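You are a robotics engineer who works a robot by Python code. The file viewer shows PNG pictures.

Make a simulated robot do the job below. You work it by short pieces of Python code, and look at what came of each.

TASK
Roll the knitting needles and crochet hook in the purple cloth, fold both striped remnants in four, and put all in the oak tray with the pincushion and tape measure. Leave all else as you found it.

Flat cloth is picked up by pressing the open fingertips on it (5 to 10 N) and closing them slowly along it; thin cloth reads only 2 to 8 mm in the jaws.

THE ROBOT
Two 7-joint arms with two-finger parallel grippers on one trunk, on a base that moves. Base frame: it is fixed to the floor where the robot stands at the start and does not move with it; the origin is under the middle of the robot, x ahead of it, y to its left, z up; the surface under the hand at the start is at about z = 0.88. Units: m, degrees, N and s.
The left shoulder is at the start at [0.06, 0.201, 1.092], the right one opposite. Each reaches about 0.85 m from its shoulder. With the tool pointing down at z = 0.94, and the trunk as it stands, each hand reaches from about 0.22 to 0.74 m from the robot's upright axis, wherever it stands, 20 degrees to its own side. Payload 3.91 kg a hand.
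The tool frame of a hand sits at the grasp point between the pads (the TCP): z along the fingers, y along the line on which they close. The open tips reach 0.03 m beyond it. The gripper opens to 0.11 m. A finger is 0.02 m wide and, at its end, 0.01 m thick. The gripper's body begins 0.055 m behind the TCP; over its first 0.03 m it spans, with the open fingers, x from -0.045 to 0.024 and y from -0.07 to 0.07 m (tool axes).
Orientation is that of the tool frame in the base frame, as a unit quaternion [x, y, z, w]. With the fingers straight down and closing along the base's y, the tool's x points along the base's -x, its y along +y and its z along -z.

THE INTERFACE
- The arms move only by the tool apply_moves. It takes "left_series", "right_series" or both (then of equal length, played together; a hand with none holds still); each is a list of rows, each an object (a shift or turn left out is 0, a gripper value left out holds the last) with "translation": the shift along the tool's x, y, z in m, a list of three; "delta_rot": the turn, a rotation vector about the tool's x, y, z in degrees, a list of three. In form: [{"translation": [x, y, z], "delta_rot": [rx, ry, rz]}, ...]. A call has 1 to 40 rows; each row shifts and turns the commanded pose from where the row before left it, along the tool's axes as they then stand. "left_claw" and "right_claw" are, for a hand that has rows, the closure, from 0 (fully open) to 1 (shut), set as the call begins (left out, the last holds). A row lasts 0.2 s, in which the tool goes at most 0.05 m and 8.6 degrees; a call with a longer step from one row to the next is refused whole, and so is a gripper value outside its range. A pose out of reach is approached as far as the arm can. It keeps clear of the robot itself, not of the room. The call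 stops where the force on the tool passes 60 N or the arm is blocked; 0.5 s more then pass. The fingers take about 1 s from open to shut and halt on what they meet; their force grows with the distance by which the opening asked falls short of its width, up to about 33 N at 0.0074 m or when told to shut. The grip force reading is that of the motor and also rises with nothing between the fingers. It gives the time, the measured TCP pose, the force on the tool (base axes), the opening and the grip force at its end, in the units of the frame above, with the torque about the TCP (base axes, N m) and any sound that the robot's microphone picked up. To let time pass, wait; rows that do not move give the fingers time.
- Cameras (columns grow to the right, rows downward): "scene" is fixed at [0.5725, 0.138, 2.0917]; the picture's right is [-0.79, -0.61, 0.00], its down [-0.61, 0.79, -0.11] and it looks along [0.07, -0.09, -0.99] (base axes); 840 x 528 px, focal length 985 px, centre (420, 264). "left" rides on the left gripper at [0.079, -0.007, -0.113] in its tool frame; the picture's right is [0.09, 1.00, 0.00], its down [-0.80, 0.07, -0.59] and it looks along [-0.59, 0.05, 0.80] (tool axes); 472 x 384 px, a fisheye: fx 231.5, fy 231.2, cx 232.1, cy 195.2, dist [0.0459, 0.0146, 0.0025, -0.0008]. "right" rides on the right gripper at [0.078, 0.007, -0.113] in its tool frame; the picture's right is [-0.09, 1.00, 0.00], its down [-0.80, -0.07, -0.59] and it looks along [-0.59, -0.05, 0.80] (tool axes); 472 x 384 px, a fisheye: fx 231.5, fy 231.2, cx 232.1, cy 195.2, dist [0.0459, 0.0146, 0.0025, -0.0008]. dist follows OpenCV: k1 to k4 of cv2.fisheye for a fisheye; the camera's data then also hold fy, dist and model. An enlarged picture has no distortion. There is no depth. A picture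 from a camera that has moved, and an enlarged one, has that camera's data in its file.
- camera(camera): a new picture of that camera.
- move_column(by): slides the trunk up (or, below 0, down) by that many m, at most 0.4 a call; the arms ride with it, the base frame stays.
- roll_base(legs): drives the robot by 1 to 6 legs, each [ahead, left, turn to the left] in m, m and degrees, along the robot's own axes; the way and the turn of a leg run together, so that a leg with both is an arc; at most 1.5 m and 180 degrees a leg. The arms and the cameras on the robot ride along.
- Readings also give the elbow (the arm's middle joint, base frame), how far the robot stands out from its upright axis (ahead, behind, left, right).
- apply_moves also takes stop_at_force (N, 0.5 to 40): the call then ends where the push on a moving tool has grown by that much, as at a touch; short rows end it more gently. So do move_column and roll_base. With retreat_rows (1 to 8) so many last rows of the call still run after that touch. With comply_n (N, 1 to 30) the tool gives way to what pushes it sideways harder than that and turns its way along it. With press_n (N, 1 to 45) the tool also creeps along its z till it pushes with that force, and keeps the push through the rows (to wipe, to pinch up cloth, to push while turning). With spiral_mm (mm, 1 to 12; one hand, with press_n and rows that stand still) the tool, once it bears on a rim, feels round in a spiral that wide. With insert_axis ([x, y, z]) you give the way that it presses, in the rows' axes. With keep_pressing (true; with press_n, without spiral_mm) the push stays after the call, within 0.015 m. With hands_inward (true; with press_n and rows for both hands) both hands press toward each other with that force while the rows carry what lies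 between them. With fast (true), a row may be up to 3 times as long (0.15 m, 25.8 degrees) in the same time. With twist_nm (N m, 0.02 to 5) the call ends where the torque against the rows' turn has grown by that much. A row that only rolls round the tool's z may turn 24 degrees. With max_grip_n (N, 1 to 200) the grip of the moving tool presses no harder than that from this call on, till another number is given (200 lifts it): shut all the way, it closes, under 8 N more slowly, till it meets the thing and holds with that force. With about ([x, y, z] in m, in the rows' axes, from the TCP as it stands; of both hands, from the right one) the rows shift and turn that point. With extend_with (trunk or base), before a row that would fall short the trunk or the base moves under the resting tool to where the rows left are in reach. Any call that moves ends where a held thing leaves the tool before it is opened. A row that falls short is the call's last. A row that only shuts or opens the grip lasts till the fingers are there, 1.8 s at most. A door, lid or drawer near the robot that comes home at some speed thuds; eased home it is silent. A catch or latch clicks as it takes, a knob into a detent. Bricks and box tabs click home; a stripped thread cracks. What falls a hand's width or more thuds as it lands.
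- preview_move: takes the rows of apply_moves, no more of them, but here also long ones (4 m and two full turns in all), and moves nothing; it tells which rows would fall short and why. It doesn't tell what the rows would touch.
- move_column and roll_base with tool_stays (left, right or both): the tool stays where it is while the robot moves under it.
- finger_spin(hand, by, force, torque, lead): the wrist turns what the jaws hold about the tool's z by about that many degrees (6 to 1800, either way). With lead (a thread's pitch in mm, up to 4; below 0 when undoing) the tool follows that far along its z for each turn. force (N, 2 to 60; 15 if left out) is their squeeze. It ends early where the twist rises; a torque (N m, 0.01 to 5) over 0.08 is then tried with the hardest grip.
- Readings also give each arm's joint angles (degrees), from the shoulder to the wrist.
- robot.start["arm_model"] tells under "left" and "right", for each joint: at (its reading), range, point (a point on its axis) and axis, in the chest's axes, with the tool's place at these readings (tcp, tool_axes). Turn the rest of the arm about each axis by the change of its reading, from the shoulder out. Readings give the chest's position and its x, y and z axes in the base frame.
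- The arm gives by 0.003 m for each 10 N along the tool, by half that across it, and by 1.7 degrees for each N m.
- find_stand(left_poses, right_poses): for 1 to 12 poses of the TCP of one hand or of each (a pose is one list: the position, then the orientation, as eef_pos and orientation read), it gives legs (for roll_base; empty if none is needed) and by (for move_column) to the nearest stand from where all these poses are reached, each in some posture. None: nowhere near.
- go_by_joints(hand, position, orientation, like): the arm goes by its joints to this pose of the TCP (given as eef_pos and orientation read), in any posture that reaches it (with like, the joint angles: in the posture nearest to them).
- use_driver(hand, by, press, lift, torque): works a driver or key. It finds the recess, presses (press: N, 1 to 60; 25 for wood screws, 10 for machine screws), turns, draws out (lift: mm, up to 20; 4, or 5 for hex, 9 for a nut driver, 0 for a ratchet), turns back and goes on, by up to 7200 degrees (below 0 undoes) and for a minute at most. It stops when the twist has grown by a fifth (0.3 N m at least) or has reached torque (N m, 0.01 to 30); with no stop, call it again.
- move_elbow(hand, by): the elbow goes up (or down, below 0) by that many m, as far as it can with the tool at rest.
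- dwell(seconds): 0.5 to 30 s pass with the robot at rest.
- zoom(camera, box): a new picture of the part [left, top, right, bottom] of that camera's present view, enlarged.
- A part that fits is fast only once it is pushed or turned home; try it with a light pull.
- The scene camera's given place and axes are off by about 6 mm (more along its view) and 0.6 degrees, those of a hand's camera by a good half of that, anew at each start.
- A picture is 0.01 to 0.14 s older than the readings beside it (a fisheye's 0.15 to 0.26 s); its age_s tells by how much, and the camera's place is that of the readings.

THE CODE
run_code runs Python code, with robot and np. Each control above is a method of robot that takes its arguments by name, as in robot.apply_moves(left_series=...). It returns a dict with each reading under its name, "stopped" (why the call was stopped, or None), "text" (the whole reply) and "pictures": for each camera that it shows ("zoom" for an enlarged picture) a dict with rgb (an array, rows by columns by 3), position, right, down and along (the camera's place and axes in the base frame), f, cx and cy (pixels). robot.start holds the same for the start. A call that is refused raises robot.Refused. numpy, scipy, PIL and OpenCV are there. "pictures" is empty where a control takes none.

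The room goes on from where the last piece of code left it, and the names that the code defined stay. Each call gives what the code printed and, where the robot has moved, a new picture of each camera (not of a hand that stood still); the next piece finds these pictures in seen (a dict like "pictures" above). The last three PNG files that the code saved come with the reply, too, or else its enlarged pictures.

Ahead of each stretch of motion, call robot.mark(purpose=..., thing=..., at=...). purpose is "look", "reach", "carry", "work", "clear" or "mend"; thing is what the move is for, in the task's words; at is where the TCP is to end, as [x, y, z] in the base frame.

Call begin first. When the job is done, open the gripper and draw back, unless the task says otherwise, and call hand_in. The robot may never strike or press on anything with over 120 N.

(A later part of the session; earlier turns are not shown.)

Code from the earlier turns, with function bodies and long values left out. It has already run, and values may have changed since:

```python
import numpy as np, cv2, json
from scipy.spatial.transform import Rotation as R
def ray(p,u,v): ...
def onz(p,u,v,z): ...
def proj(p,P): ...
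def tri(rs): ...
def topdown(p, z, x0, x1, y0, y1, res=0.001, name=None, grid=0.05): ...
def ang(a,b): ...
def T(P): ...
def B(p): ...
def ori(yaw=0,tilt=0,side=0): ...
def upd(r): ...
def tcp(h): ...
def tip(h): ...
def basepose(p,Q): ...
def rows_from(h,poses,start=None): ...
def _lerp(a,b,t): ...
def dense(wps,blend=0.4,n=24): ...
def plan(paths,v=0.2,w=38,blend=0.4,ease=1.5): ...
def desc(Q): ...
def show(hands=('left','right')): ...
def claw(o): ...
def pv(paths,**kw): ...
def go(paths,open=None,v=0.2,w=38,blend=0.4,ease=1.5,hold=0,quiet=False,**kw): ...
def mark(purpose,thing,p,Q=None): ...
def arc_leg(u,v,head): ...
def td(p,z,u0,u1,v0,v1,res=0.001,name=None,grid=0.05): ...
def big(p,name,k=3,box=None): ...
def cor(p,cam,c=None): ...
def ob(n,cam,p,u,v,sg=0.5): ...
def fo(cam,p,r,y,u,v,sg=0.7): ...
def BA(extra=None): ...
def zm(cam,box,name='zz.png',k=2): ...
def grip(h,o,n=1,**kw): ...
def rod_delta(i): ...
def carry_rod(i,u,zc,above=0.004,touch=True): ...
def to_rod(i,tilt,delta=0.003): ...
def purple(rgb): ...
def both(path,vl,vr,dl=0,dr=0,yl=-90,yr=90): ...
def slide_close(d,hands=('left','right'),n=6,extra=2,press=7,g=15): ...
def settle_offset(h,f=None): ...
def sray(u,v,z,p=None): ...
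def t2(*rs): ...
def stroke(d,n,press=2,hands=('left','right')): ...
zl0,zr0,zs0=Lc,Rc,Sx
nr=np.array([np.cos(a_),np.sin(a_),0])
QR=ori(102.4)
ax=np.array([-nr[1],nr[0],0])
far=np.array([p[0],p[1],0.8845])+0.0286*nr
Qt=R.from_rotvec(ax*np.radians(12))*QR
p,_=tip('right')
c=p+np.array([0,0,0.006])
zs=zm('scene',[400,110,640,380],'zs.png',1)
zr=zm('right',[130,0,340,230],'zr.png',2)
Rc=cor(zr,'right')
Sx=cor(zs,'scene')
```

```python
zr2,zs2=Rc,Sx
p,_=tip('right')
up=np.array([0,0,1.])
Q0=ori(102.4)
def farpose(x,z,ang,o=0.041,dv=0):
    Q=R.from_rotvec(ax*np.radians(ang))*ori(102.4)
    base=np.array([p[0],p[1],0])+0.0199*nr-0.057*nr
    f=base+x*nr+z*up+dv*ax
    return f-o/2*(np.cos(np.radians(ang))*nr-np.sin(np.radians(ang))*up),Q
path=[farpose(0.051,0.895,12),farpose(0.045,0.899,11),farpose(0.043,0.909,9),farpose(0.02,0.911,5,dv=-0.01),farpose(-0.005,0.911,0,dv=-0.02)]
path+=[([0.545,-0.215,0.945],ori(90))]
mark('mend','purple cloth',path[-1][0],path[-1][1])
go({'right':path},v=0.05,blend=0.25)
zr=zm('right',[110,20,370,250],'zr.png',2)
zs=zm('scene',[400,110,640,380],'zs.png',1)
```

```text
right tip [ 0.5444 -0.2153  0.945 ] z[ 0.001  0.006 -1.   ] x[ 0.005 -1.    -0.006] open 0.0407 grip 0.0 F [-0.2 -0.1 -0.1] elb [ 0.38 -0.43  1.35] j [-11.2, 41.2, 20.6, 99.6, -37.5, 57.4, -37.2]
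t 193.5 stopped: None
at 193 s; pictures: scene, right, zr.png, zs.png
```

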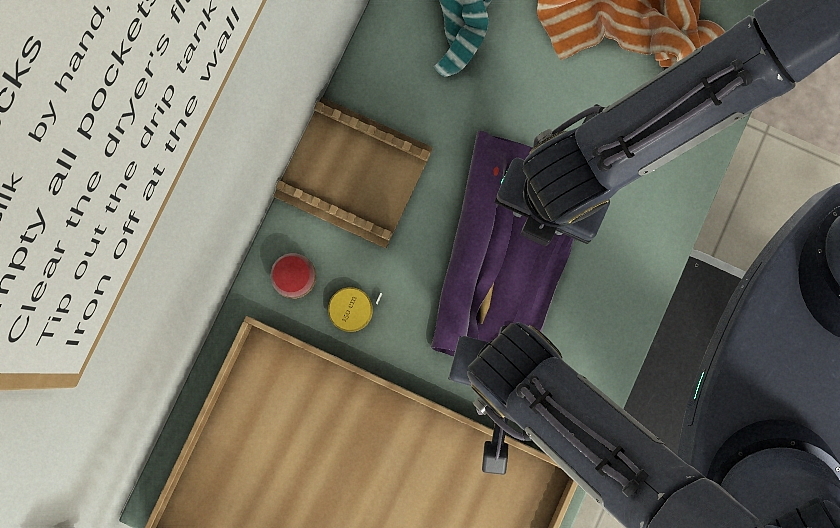

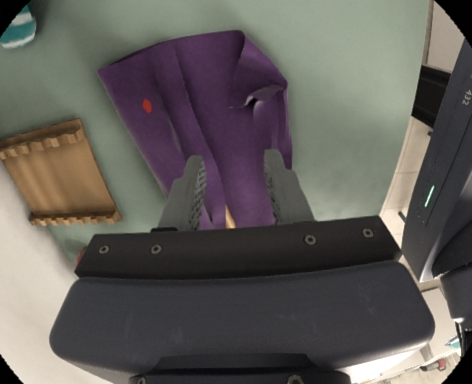

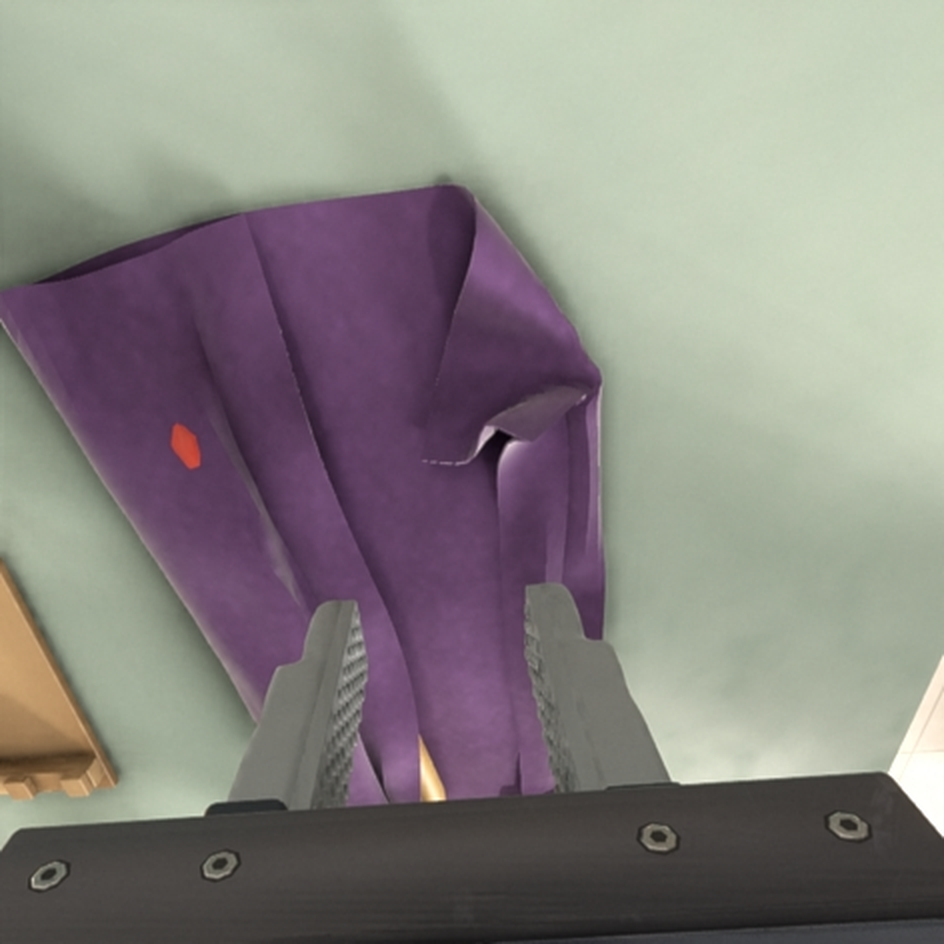

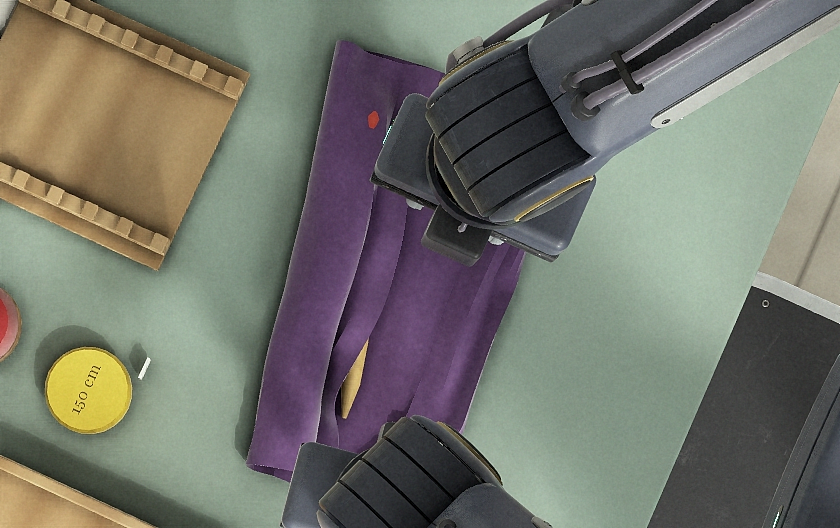

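```python
Rc=cor(zr,'right');Sx=cor(zs,'scene')
td(Sx,0.890,0.46,0.68,-0.34,0.02,res=0.00025,grid=0.02,name='ms.png');
zr=zm('right',[205,60,305,140],'zr.png',2);Rc2=cor(zr,'right')
zl=zm('left',[185,115,265,195],'zl.png',2);Lc2=cor(zl,'left')
print(zr['rgb'].shape,zl['rgb'].shape)
```

```text
(472, 472, 3) (472, 472, 3)
at 193 s; pictures: ms.png, zr.png, zl.png
```

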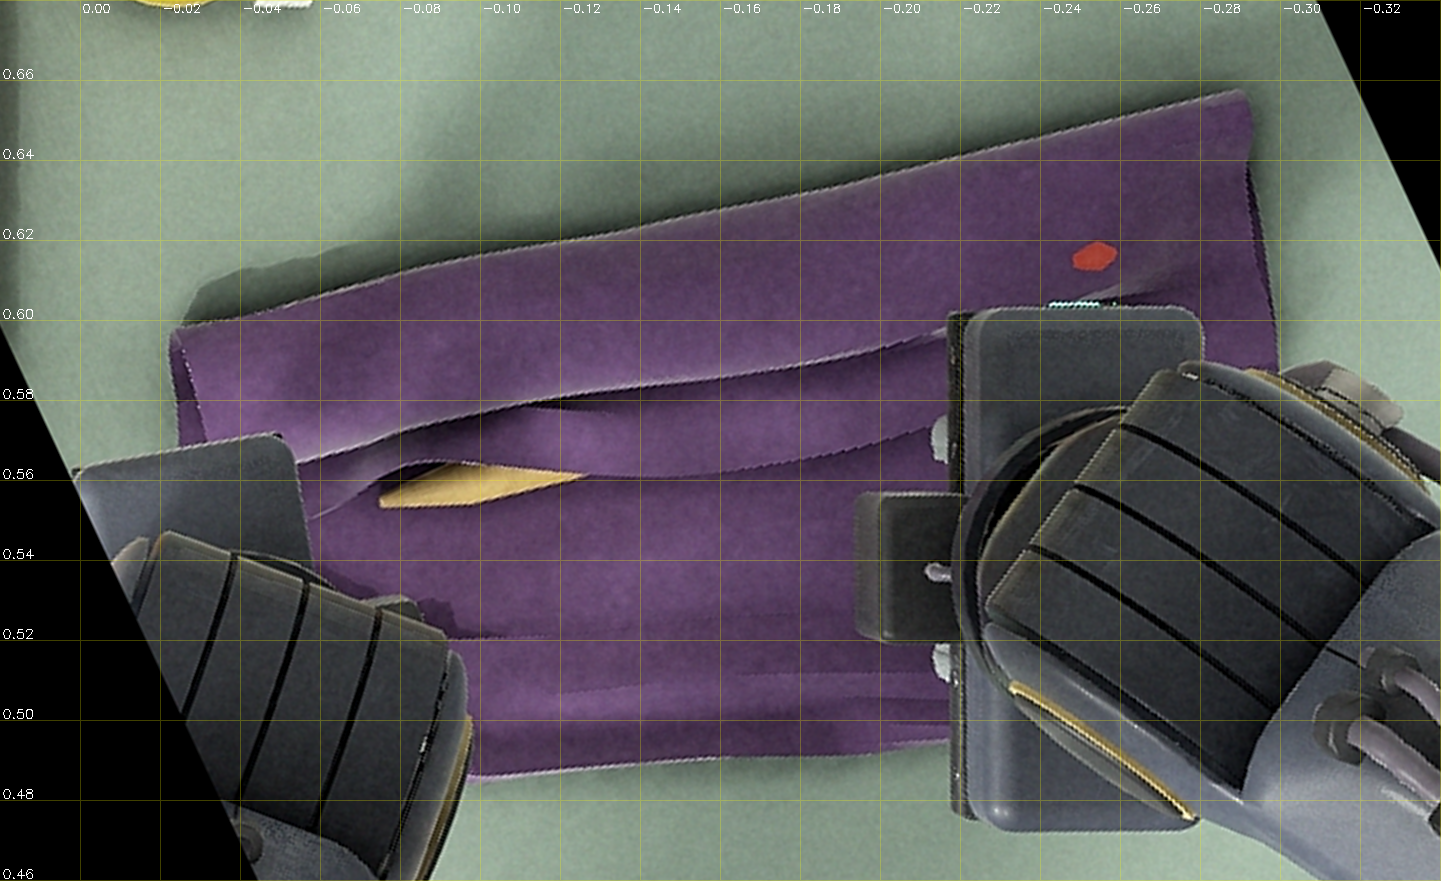

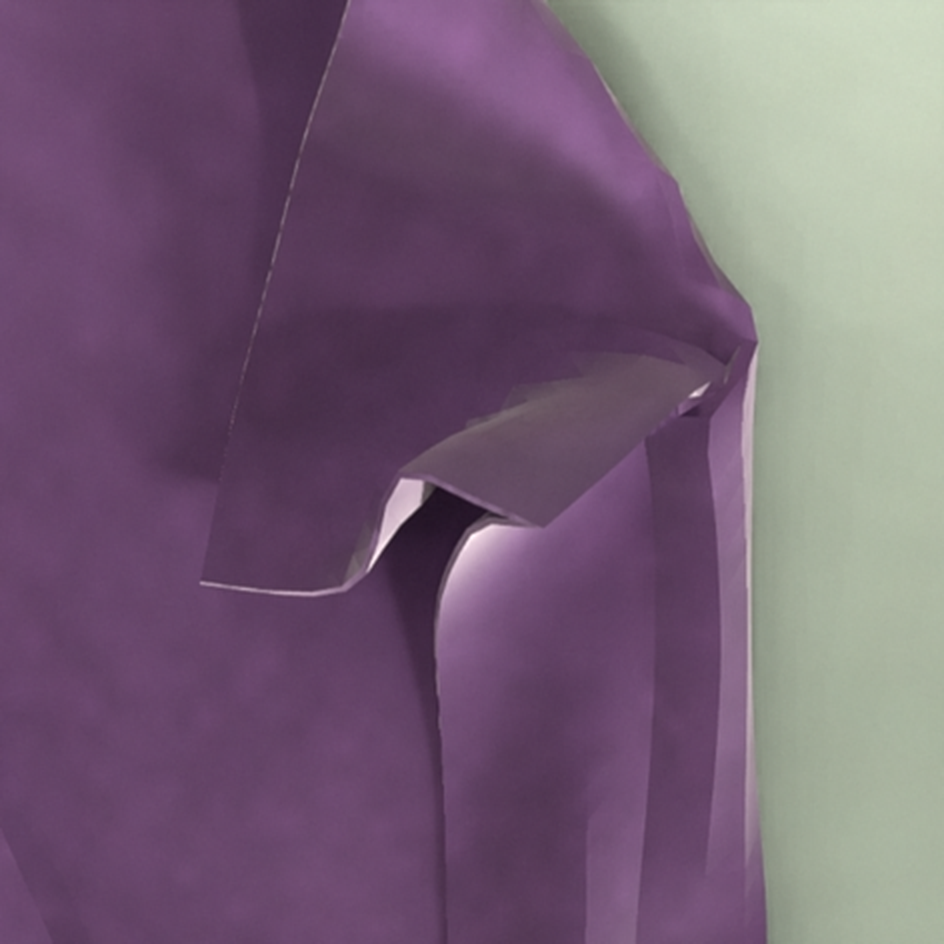

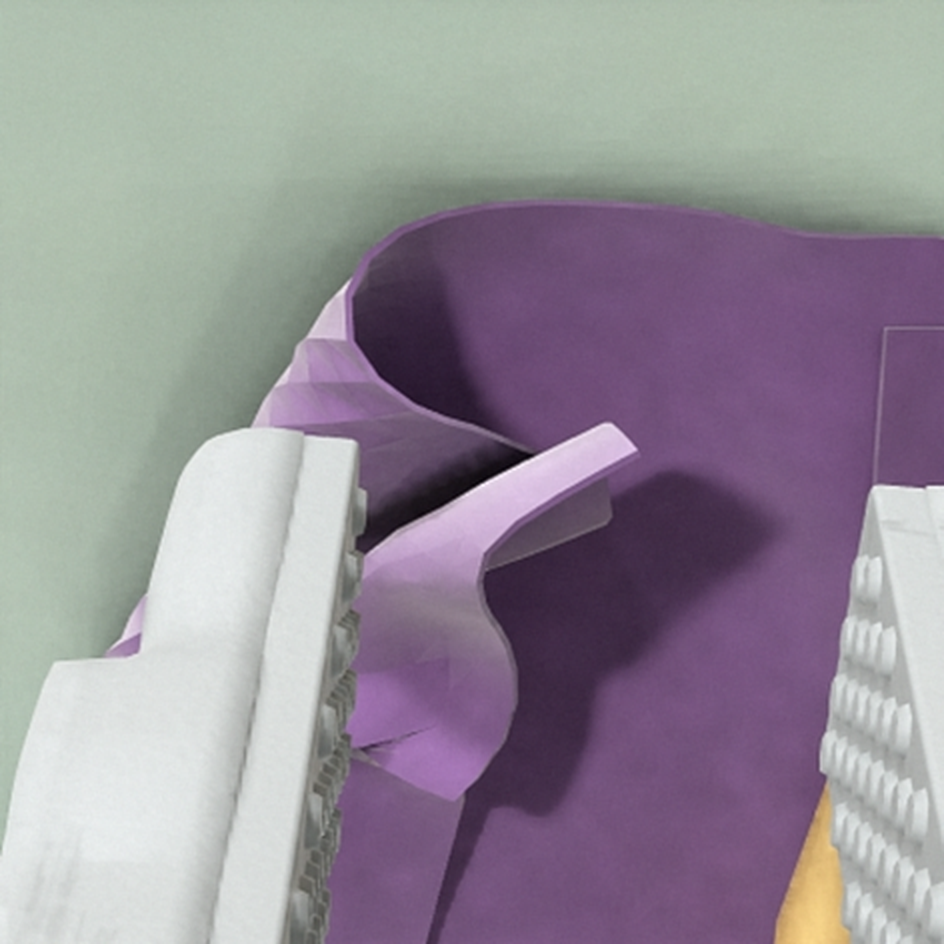

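```python
td(zs2,0.890,0.48,0.57,-0.31,-0.21,res=0.0001,grid=0.01,name='ms.png');
for n,(x,y) in dict(A=(202,582),B=(350,585),C=(402,477),D=(543,525),E=(750,345),F=(490,522),G=(437,640)).items():
    print(n,[np.round(T(onz(Rc2,x/2,y/2,z))[:2],4).tolist() for z in (0.885,0.895,0.905,0.915)])
for n,(x,y) in dict(A=(637,450),A2=(608,423),B=(485,555),C=(515,690),D=(460,798),E=(610,522)).items():
    print(n,[np.round(T(onz(Lc2,x/2,y/2,z))[:2],4).tolist() for z in (0.885,0.895,0.905,0.915)])
print(T(Rc2['position']),T(Lc2['position']))
td(zl0,0.905,0.47,0.55,-0.11,-0.02,res=0.0001,grid=0.01,name='m0.png');
td(Lc2,0.905,0.47,0.55,-0.11,-0.02,res=0.0001,grid=0.01,name='m1.png');
```

```text
A [[0.5487, -0.2392], [0.5483, -0.2419], [0.5479, -0.2447], [0.5474, -0.2475]]
B [[0.534, -0.2376], [0.5343, -0.2405], [0.5346, -0.2433], [0.5349, -0.2461]]
C [[0.5285, -0.2473], [0.5291, -0.2497], [0.5296, -0.252], [0.5302, -0.2544]]
D [[0.5148, -0.2417], [0.5161, -0.2444], [0.5174, -0.247], [0.5186, -0.2496]]
E [[0.4957, -0.2561], [0.4979, -0.258], [0.5002, -0.2599], [0.5024, -0.2618]]
F [[0.52, -0.2425], [0.521, -0.245], [0.522, -0.2476], [0.523, -0.2502]]
G [[0.5255, -0.2315], [0.5262, -0.2346], [0.5269, -0.2378], [0.5277, -0.2409]]
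A [[0.5257, -0.0523], [0.5242, -0.0477], [0.5226, -0.0431], [0.5211, -0.0385]]
A2 [[0.5225, -0.0505], [0.5211, -0.0459], [0.5197, -0.0414], [0.5183, -0.0369]]
B [[0.5151, -0.0662], [0.5141, -0.061], [0.513, -0.0557], [0.512, -0.0504]]
C [[0.5215, -0.0796], [0.5201, -0.0737], [0.5188, -0.0678], [0.5174, -0.0619]]
D [[0.5194, -0.093], [0.5181, -0.0865], [0.5169, -0.08], [0.5156, -0.0735]]
E [[0.5254, -0.0599], [0.5238, -0.0549], [0.5223, -0.05], [0.5208, -0.045]]
[ 0.5401 -0.2941  1.0842] [0.4924 0.047  1.0999]
at 193 s; pictures: ms.png, m0.png, m1.png
```

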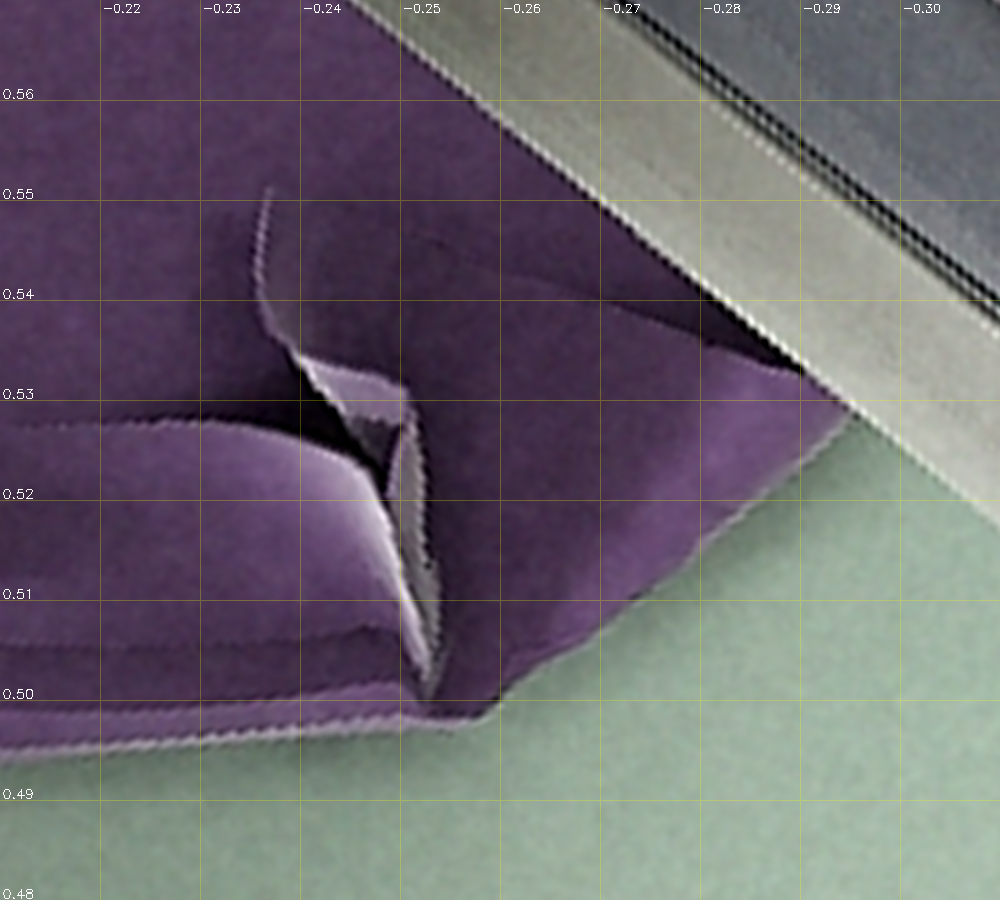

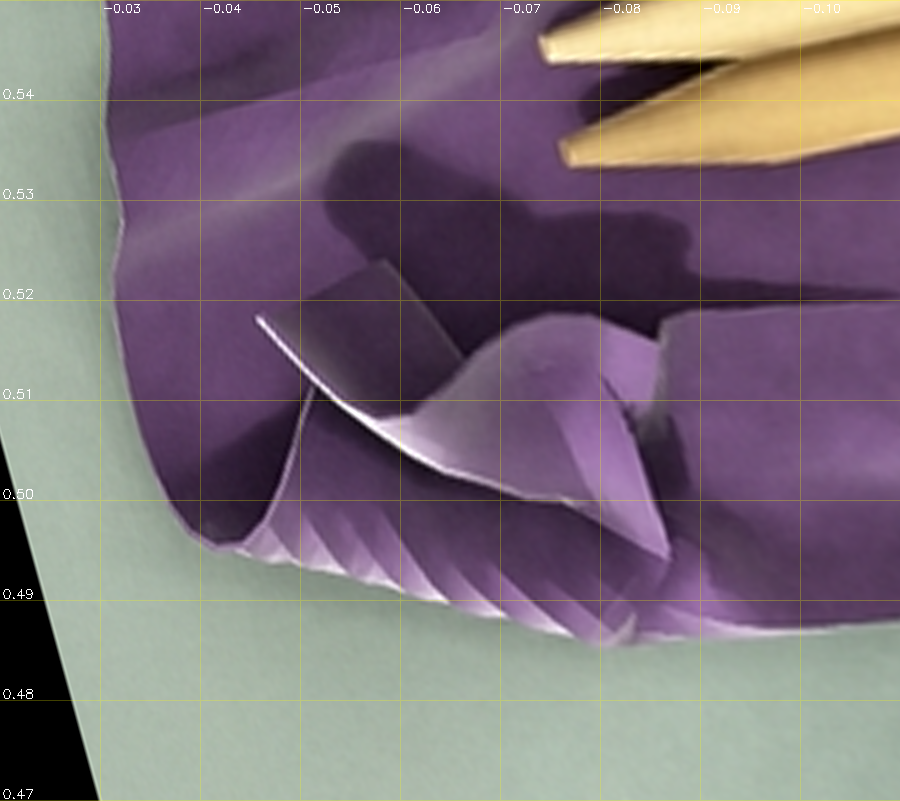

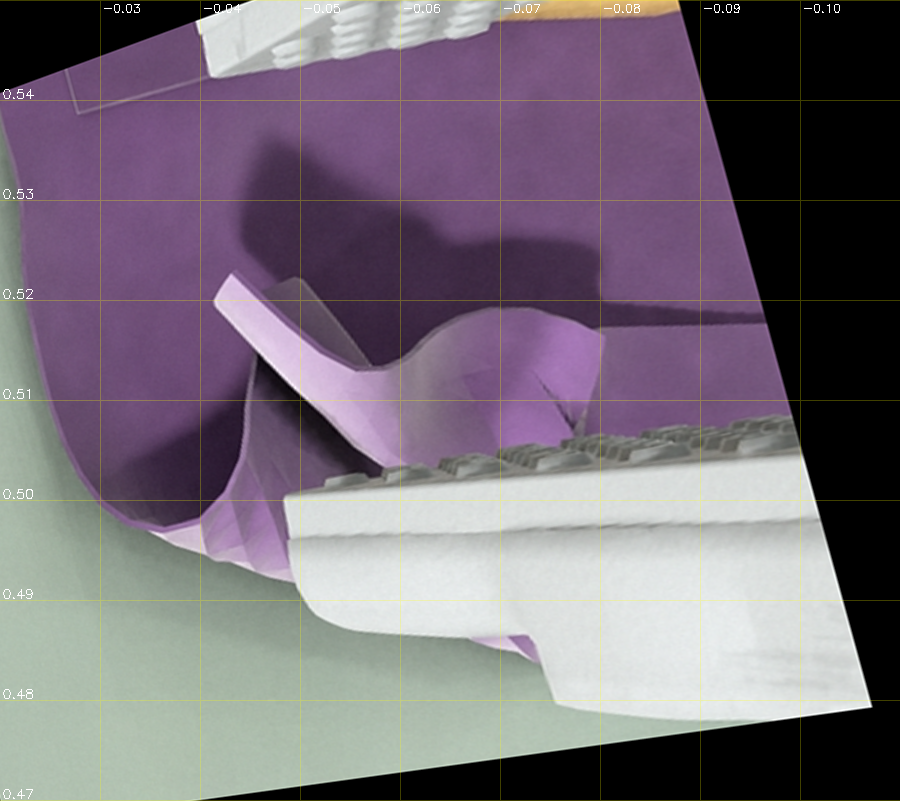

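```python
QL=ori(-145);QR=ori(5)
pL=[([0.520,-0.050,0.925],QL),([0.520,-0.052,0.894],QL)]
pR=[([0.517,-0.248,0.922],QR),([0.517,-0.2485,0.889],QR)]
pv({'left':pL,'right':pR})
mark('reach','purple cloth',pR[-1][0],QR)
go({'left':pL[:1],'right':pR[:1]},open={'left':0.030,'right':0.024},v=0.1,max_grip_n=15)
zl=zm('left',[170,90,310,220],'zl.png',2);zr=zm('right',[160,90,300,220],'zr.png',2)
```

```text
rows 14 every row is in reach
left tip [ 0.5201 -0.0492  0.9244] z[-0.     0.002 -1.   ] x[0.818 0.575 0.001] open 0.0300 grip 0.1 F [ 0.2  0.4 -0.1] elb [0.33 0.06 1.38] j [-19.4, 31.7, -6.4, 111.6, -23.6, 44.2, -113.0]
right tip [ 0.5176 -0.248   0.9218] z[ 0.001 -0.008 -1.   ] x[-0.996 -0.086 -0.001] open 0.0236 grip 0.0 F [ 0.2 -0.1 -0.1] elb [ 0.35 -0.4   1.38] j [-24.1, 36.9, -1.4, 108.4, -25.7, 45.8, 37.8]
t 196.4 stopped: None
at 196 s; pictures: scene, right, left, zl.png, zr.png
```

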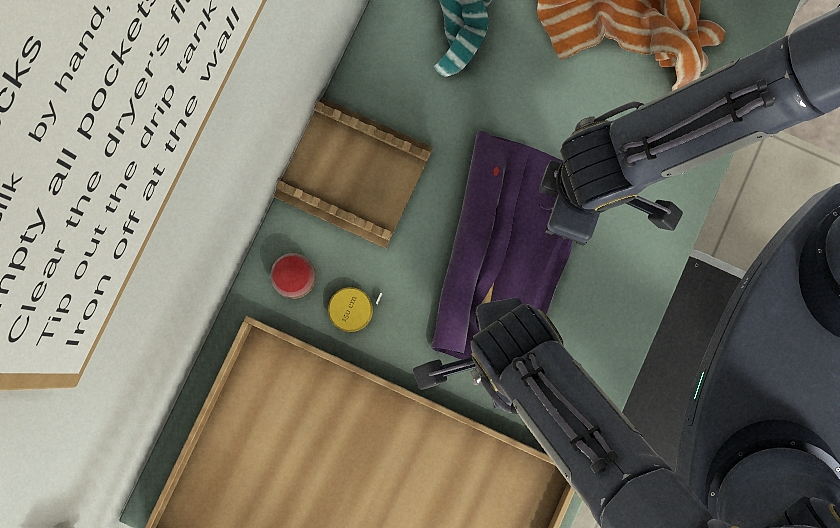

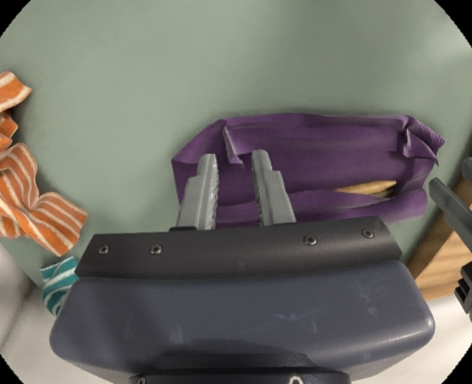

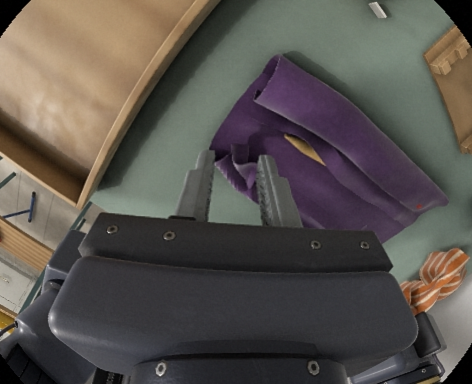

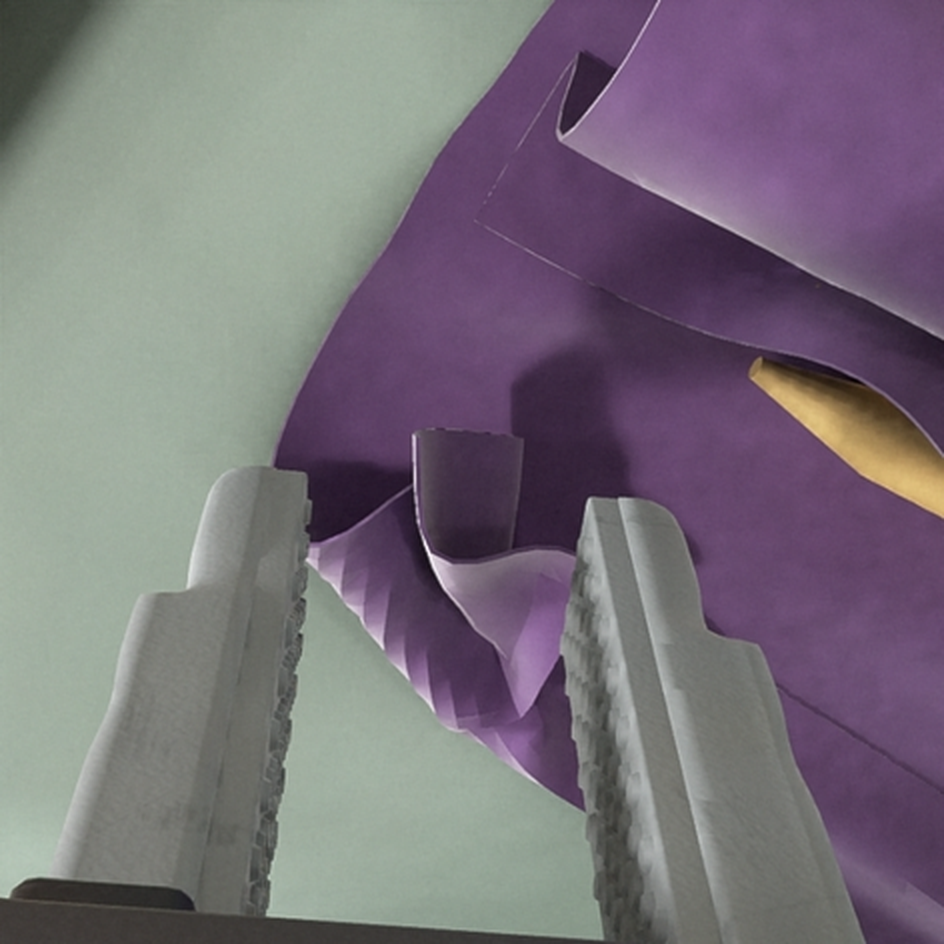

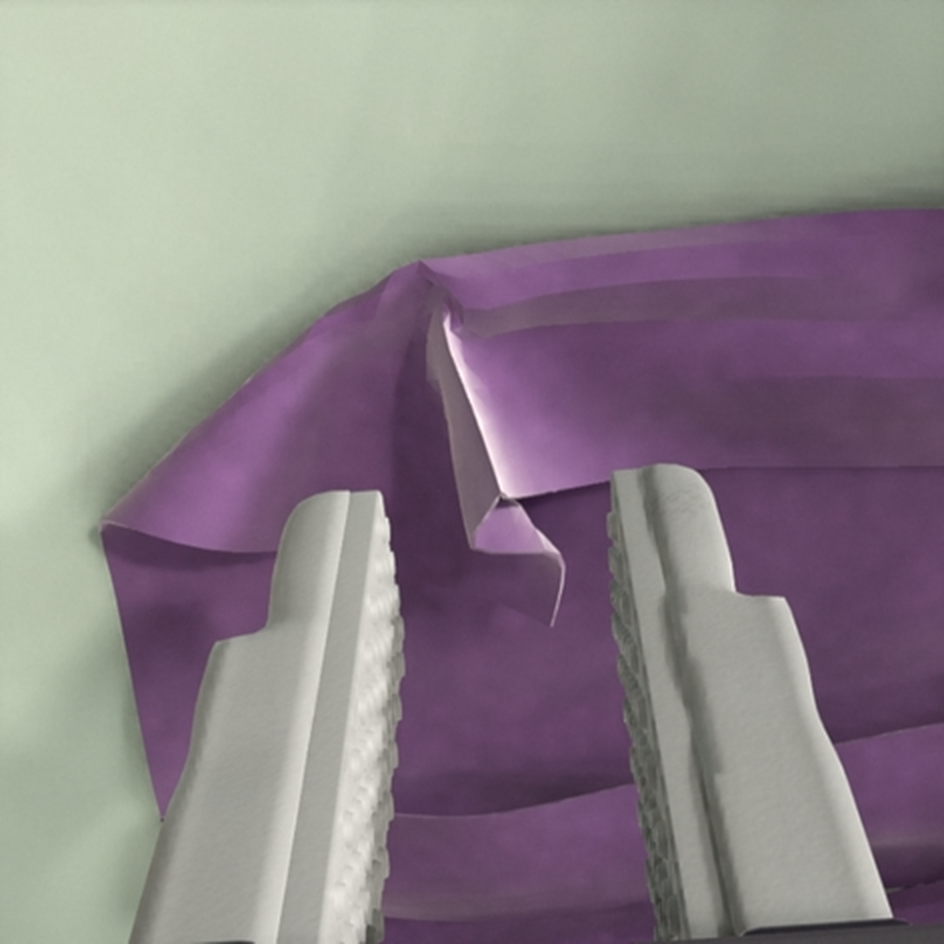

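```python
Rc3,Lc3=cor(zr,'right'),cor(zl,'left')
for n,a,b in [('D',(500,495),(543,525)),('C',(472,548),(402,477)),('A',(552,625),(202,582)),('E',(420,262),(750,345))]:
    P,e=t2(ray(Rc3,a[0]/2,a[1]/2),ray(Rc2,b[0]/2,b[1]/2));print('R',n,P.round(4),e)
for n,a,b in [('A',(413,433),(637,450)),('E',(522,440),(610,522)),('B',(437,557),(485,555))]:
    P,e=t2(ray(Lc3,a[0]/2,a[1]/2),ray(Lc2,b[0]/2,b[1]/2));print('L',n,P.round(4),e)
```

```text
R D [ 0.5171 -0.2472  0.904 ] [0.0005, 0.0005]
R C [ 0.5289 -0.2506  0.8961] [0.0007, 0.0007]
R A [ 0.5486 -0.2393  0.8836] [0.0005, 0.0005]
R E [ 0.4953 -0.2567  0.8844] [0.0008, 0.0008]
L A [ 0.5233 -0.045   0.9008] [0.0, 0.0]
L E [ 0.5259 -0.0626  0.8808] [0.0006, 0.0006]
L B [ 0.5131 -0.0574  0.9031] [0.0007, 0.0007]
at 196 s; pictures: none, as the robot has not moved
```

```python
go({'left':[([0.519,-0.053,0.8885],QL)],'right':[([0.519,-0.2485,0.8885],QR)]},v=0.08)
grip(['left','right'],0.0,max_grip_n=15)
zl=zm('left',[150,60,330,220],'zl.png',2);zr=zm('right',[150,80,330,220],'zr.png',2)
```

```text
left tip [ 0.5182 -0.0535  0.8882] z[ 0.  0. -1.] x[0.817 0.576 0.   ] open 0.0300 grip 0.1 F [ 0.1  0.4 -0.1] elb [0.36 0.05 1.37] j [-18.9, 36.8, -7.4, 112.9, -25.4, 37.8, -110.8]
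right tip [ 0.5186 -0.2488  0.8884] z[-0.004 -0.002 -1.   ] x[-0.996 -0.087  0.004] open 0.0236 grip 0.2 F [-0.  -0.6  0.1] elb [ 0.37 -0.39  1.36] j [-23.0, 41.3, -2.5, 109.0, -26.8, 40.5, 38.1]
t 197.7 stopped: None
left tip [ 0.5184 -0.0535  0.8881] z[ 0.001  0.004 -1.   ] x[0.818 0.575 0.003] open 0.0017 grip 31.7 F [0.2 0.1 0. ] elb [0.36 0.05 1.37] j [-19.1, 36.8, -7.4, 112.9, -25.6, 37.8, -110.6]
right tip [ 0.5197 -0.2485  0.8883] z[-0.002  0.002 -1.   ] x[-0.996 -0.089  0.002] open 0.0020 grip 16.3 F [-0.1  0.5  0. ] elb [ 0.37 -0.39  1.36] j [-22.8, 41.3, -2.5, 109.0, -26.8, 40.3, 37.9]
t 200.1 stopped: None
at 200 s; pictures: scene, right, left, zl.png, zr.png
```

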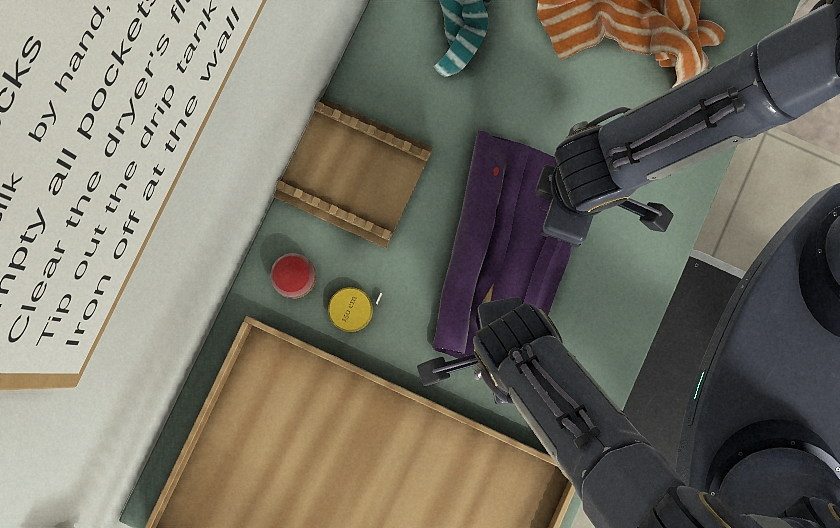

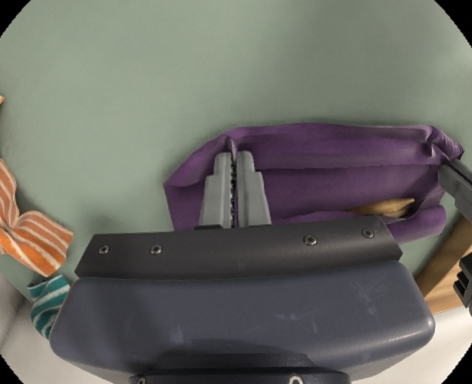

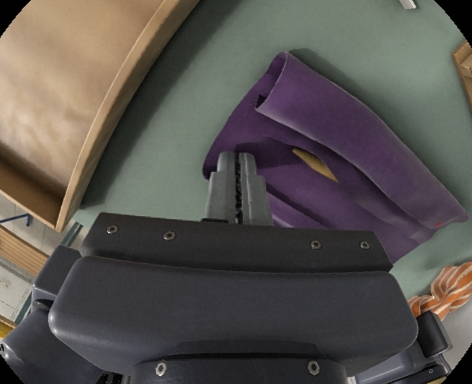

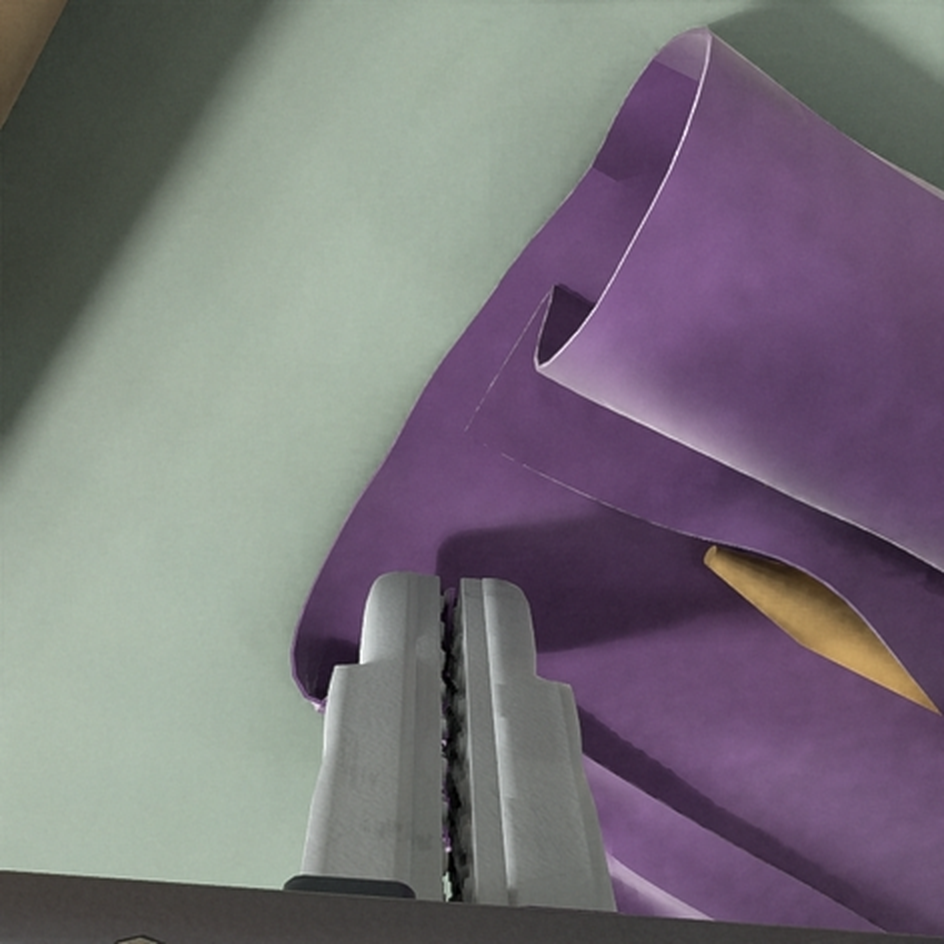

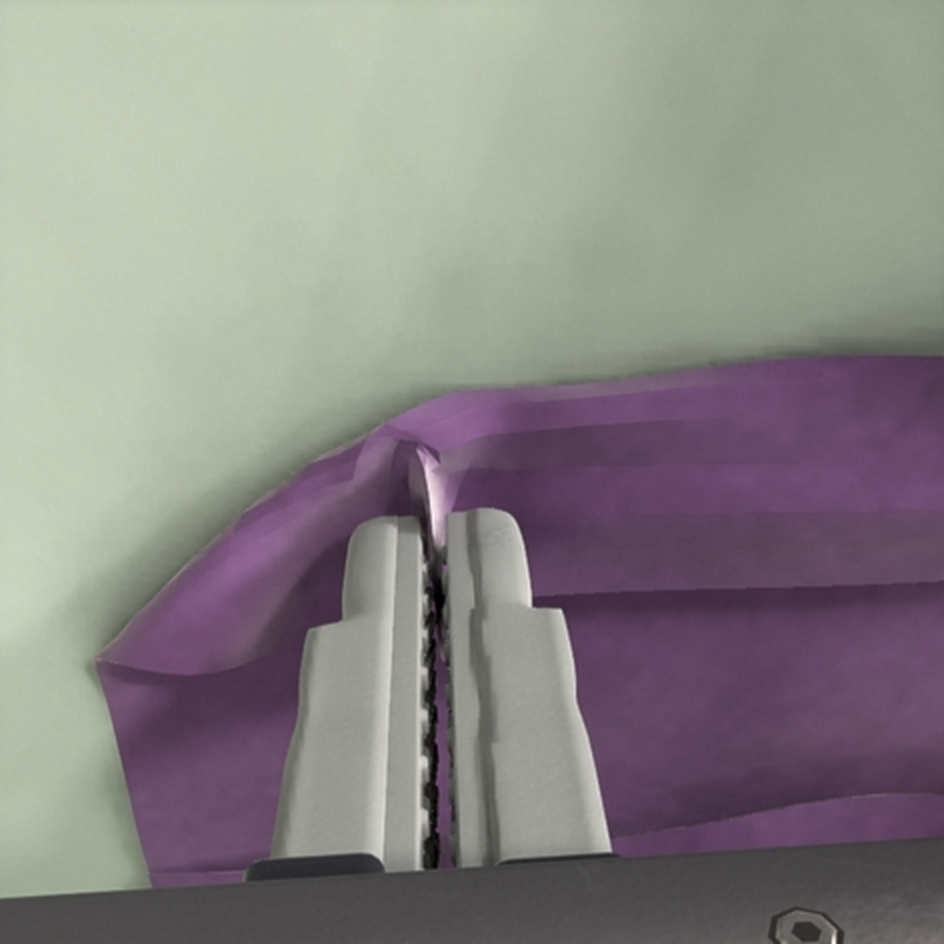

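```python
O=np.array([0.553,-0.095,0])
def PX(x,s,z): return O+x*nr+s*ax+z*up
QL2=ori(-152);QR2=ori(10)
pL=[(PX(-0.027,0.048,0.92),QL),(PX(-0.018,0.049,0.955),QL2)]
pR=[(PX(-0.060,-0.143,0.93),QR),(PX(-0.030,-0.144,0.972),QR2)]
mark('work','purple cloth',pR[-1][0],QR2)
go({'left':pL,'right':pR},v=0.08)
zl=zm('left',[130,60,430,260],'zl.png',2);zr=zm('right',[130,50,430,260],'zr.png',2)
zs=zm('scene',[400,110,640,380],'zs.png',1)
```

```text
left tip [ 0.525  -0.0508  0.9559] z[ 0.003 -0.004 -1.   ] x[0.882 0.472 0.   ] open 0.0018 grip 16.8 F [ 0.3 -0.6 -0.2] elb [0.32 0.07 1.39] j [-19.3, 28.2, -4.4, 109.2, -22.6, 50.1, -120.8]
right tip [ 0.5542 -0.2423  0.9723] z[-0.002 -0.004 -1.   ] x[-0.986 -0.168  0.003] open 0.0020 grip 17.5 F [-0.2  0.5 -0.5] elb [ 0.35 -0.4   1.38] j [-22.7, 35.5, 1.6, 97.9, -23.2, 57.3, 28.7]
t 202.1 stopped: None
at 202 s; pictures: scene, right, left, zl.png, zr.png, zs.png
```

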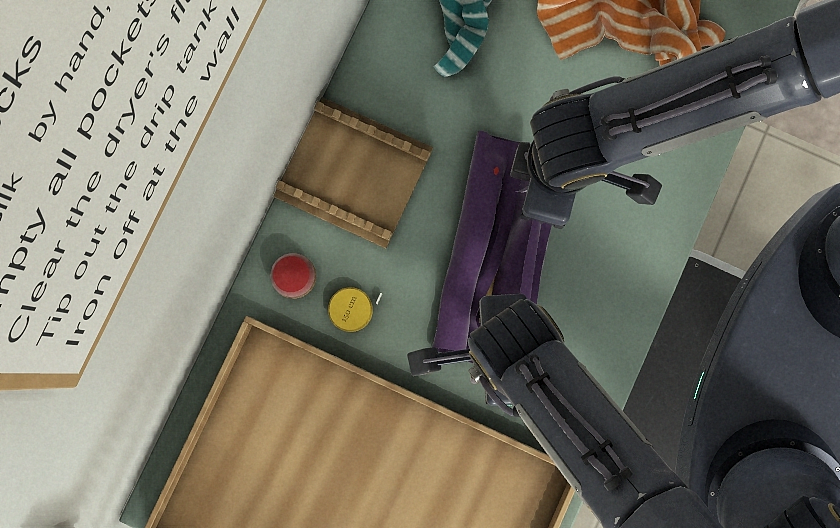

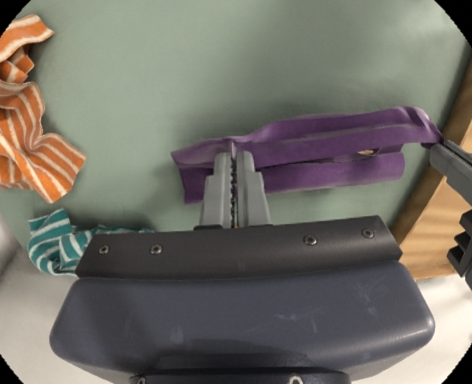

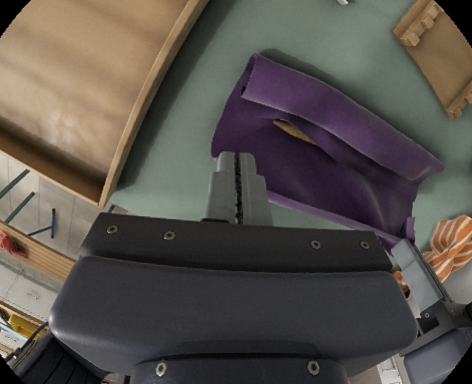

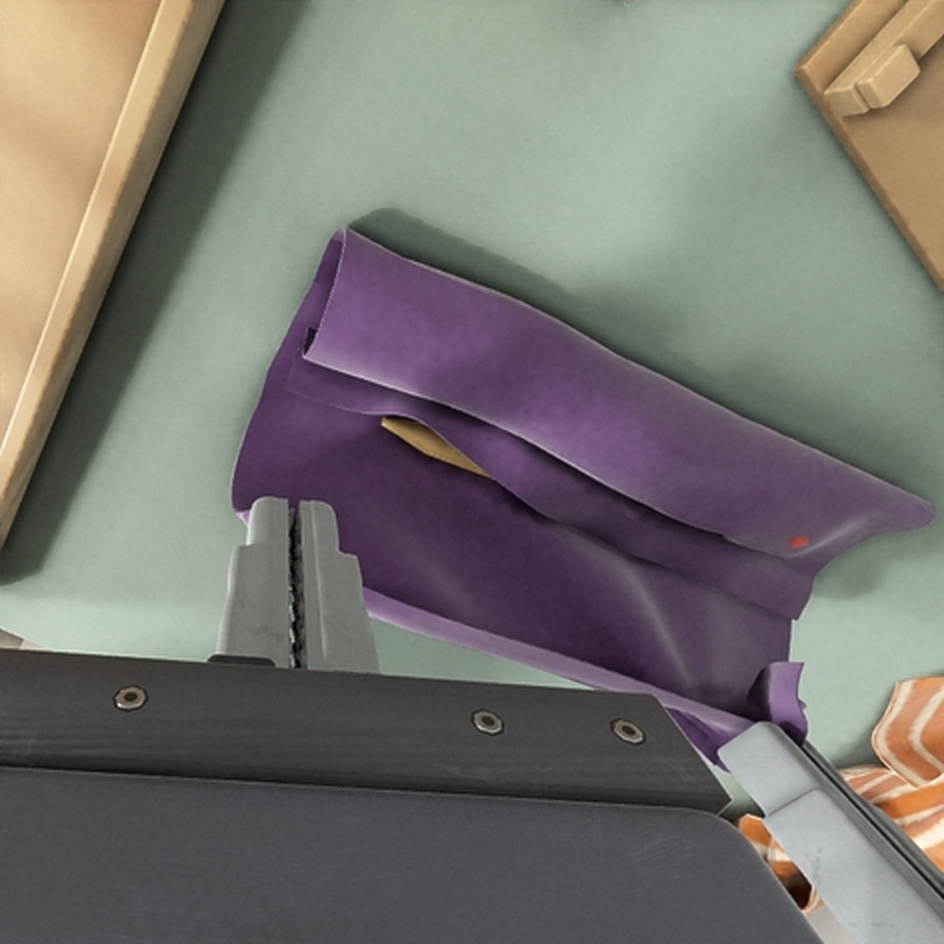

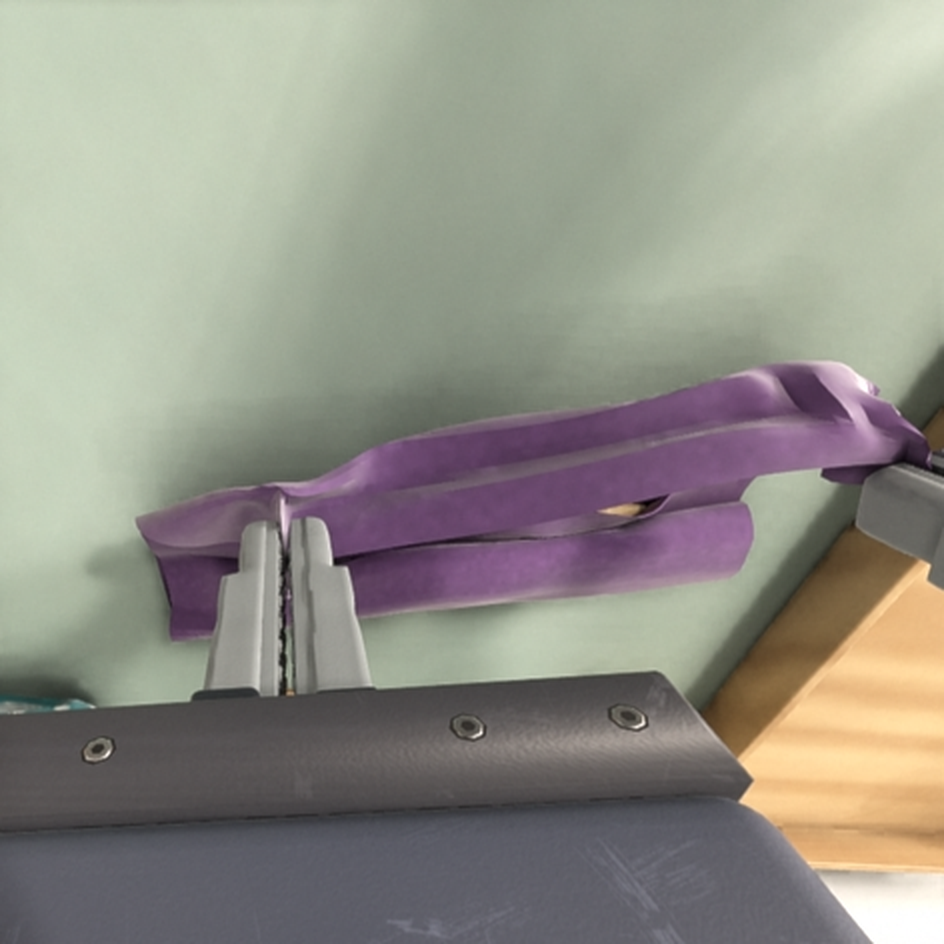

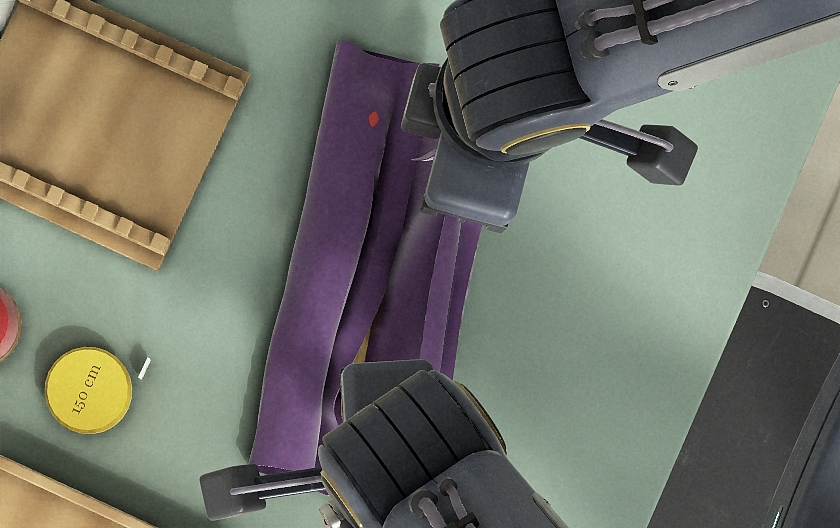

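```python
QL3=ori(-160);QR3=ori(14)
pL=[(PX(0.005,0.049,0.968),QL2),(PX(0.04,0.049,0.962),QL3),(PX(0.065,0.049,0.942),QL3),(PX(0.076,0.049,0.922),QL3)]
pR=[(PX(0.0,-0.144,0.987),QR2),(PX(0.045,-0.144,0.982),QR3),(PX(0.08,-0.144,0.956),QR3),(PX(0.094,-0.144,0.926),QR3)]
pv({'left':pL,'right':pR})
mark('work','purple cloth',pR[-1][0],QR3)
go({'left':pL,'right':pR},v=0.08)
zl=zm('left',[130,60,430,260],'zl.png',2);zr=zm('right',[130,20,430,230],'zr.png',2)
zs=zm('scene',[400,110,640,380],'zs.png',1)
```

```text
rows 6 every row is in reach
left tip [ 0.6172 -0.0305  0.9215] z[-0.002 -0.    -1.   ] x[ 0.94   0.341 -0.002] open 0.0018 grip 16.9 F [ 1.3 -2.1  0.1] elb [0.39 0.07 1.34] j [-10.4, 41.5, -2.1, 90.8, -23.2, 53.2, -136.3]
right tip [ 0.675  -0.2142  0.9265] z[ 0.004  0.004 -1.   ] x[-0.969 -0.248 -0.005] open 0.0020 grip 17.2 F [-0.9  2.2  0.1] elb [ 0.43 -0.36  1.3 ] j [-18.5, 56.3, 2.1, 68.7, -23.0, 63.6, 17.1]
t 204.6 stopped: None
at 205 s; pictures: scene, right, left, zl.png, zr.png, zs.png
```

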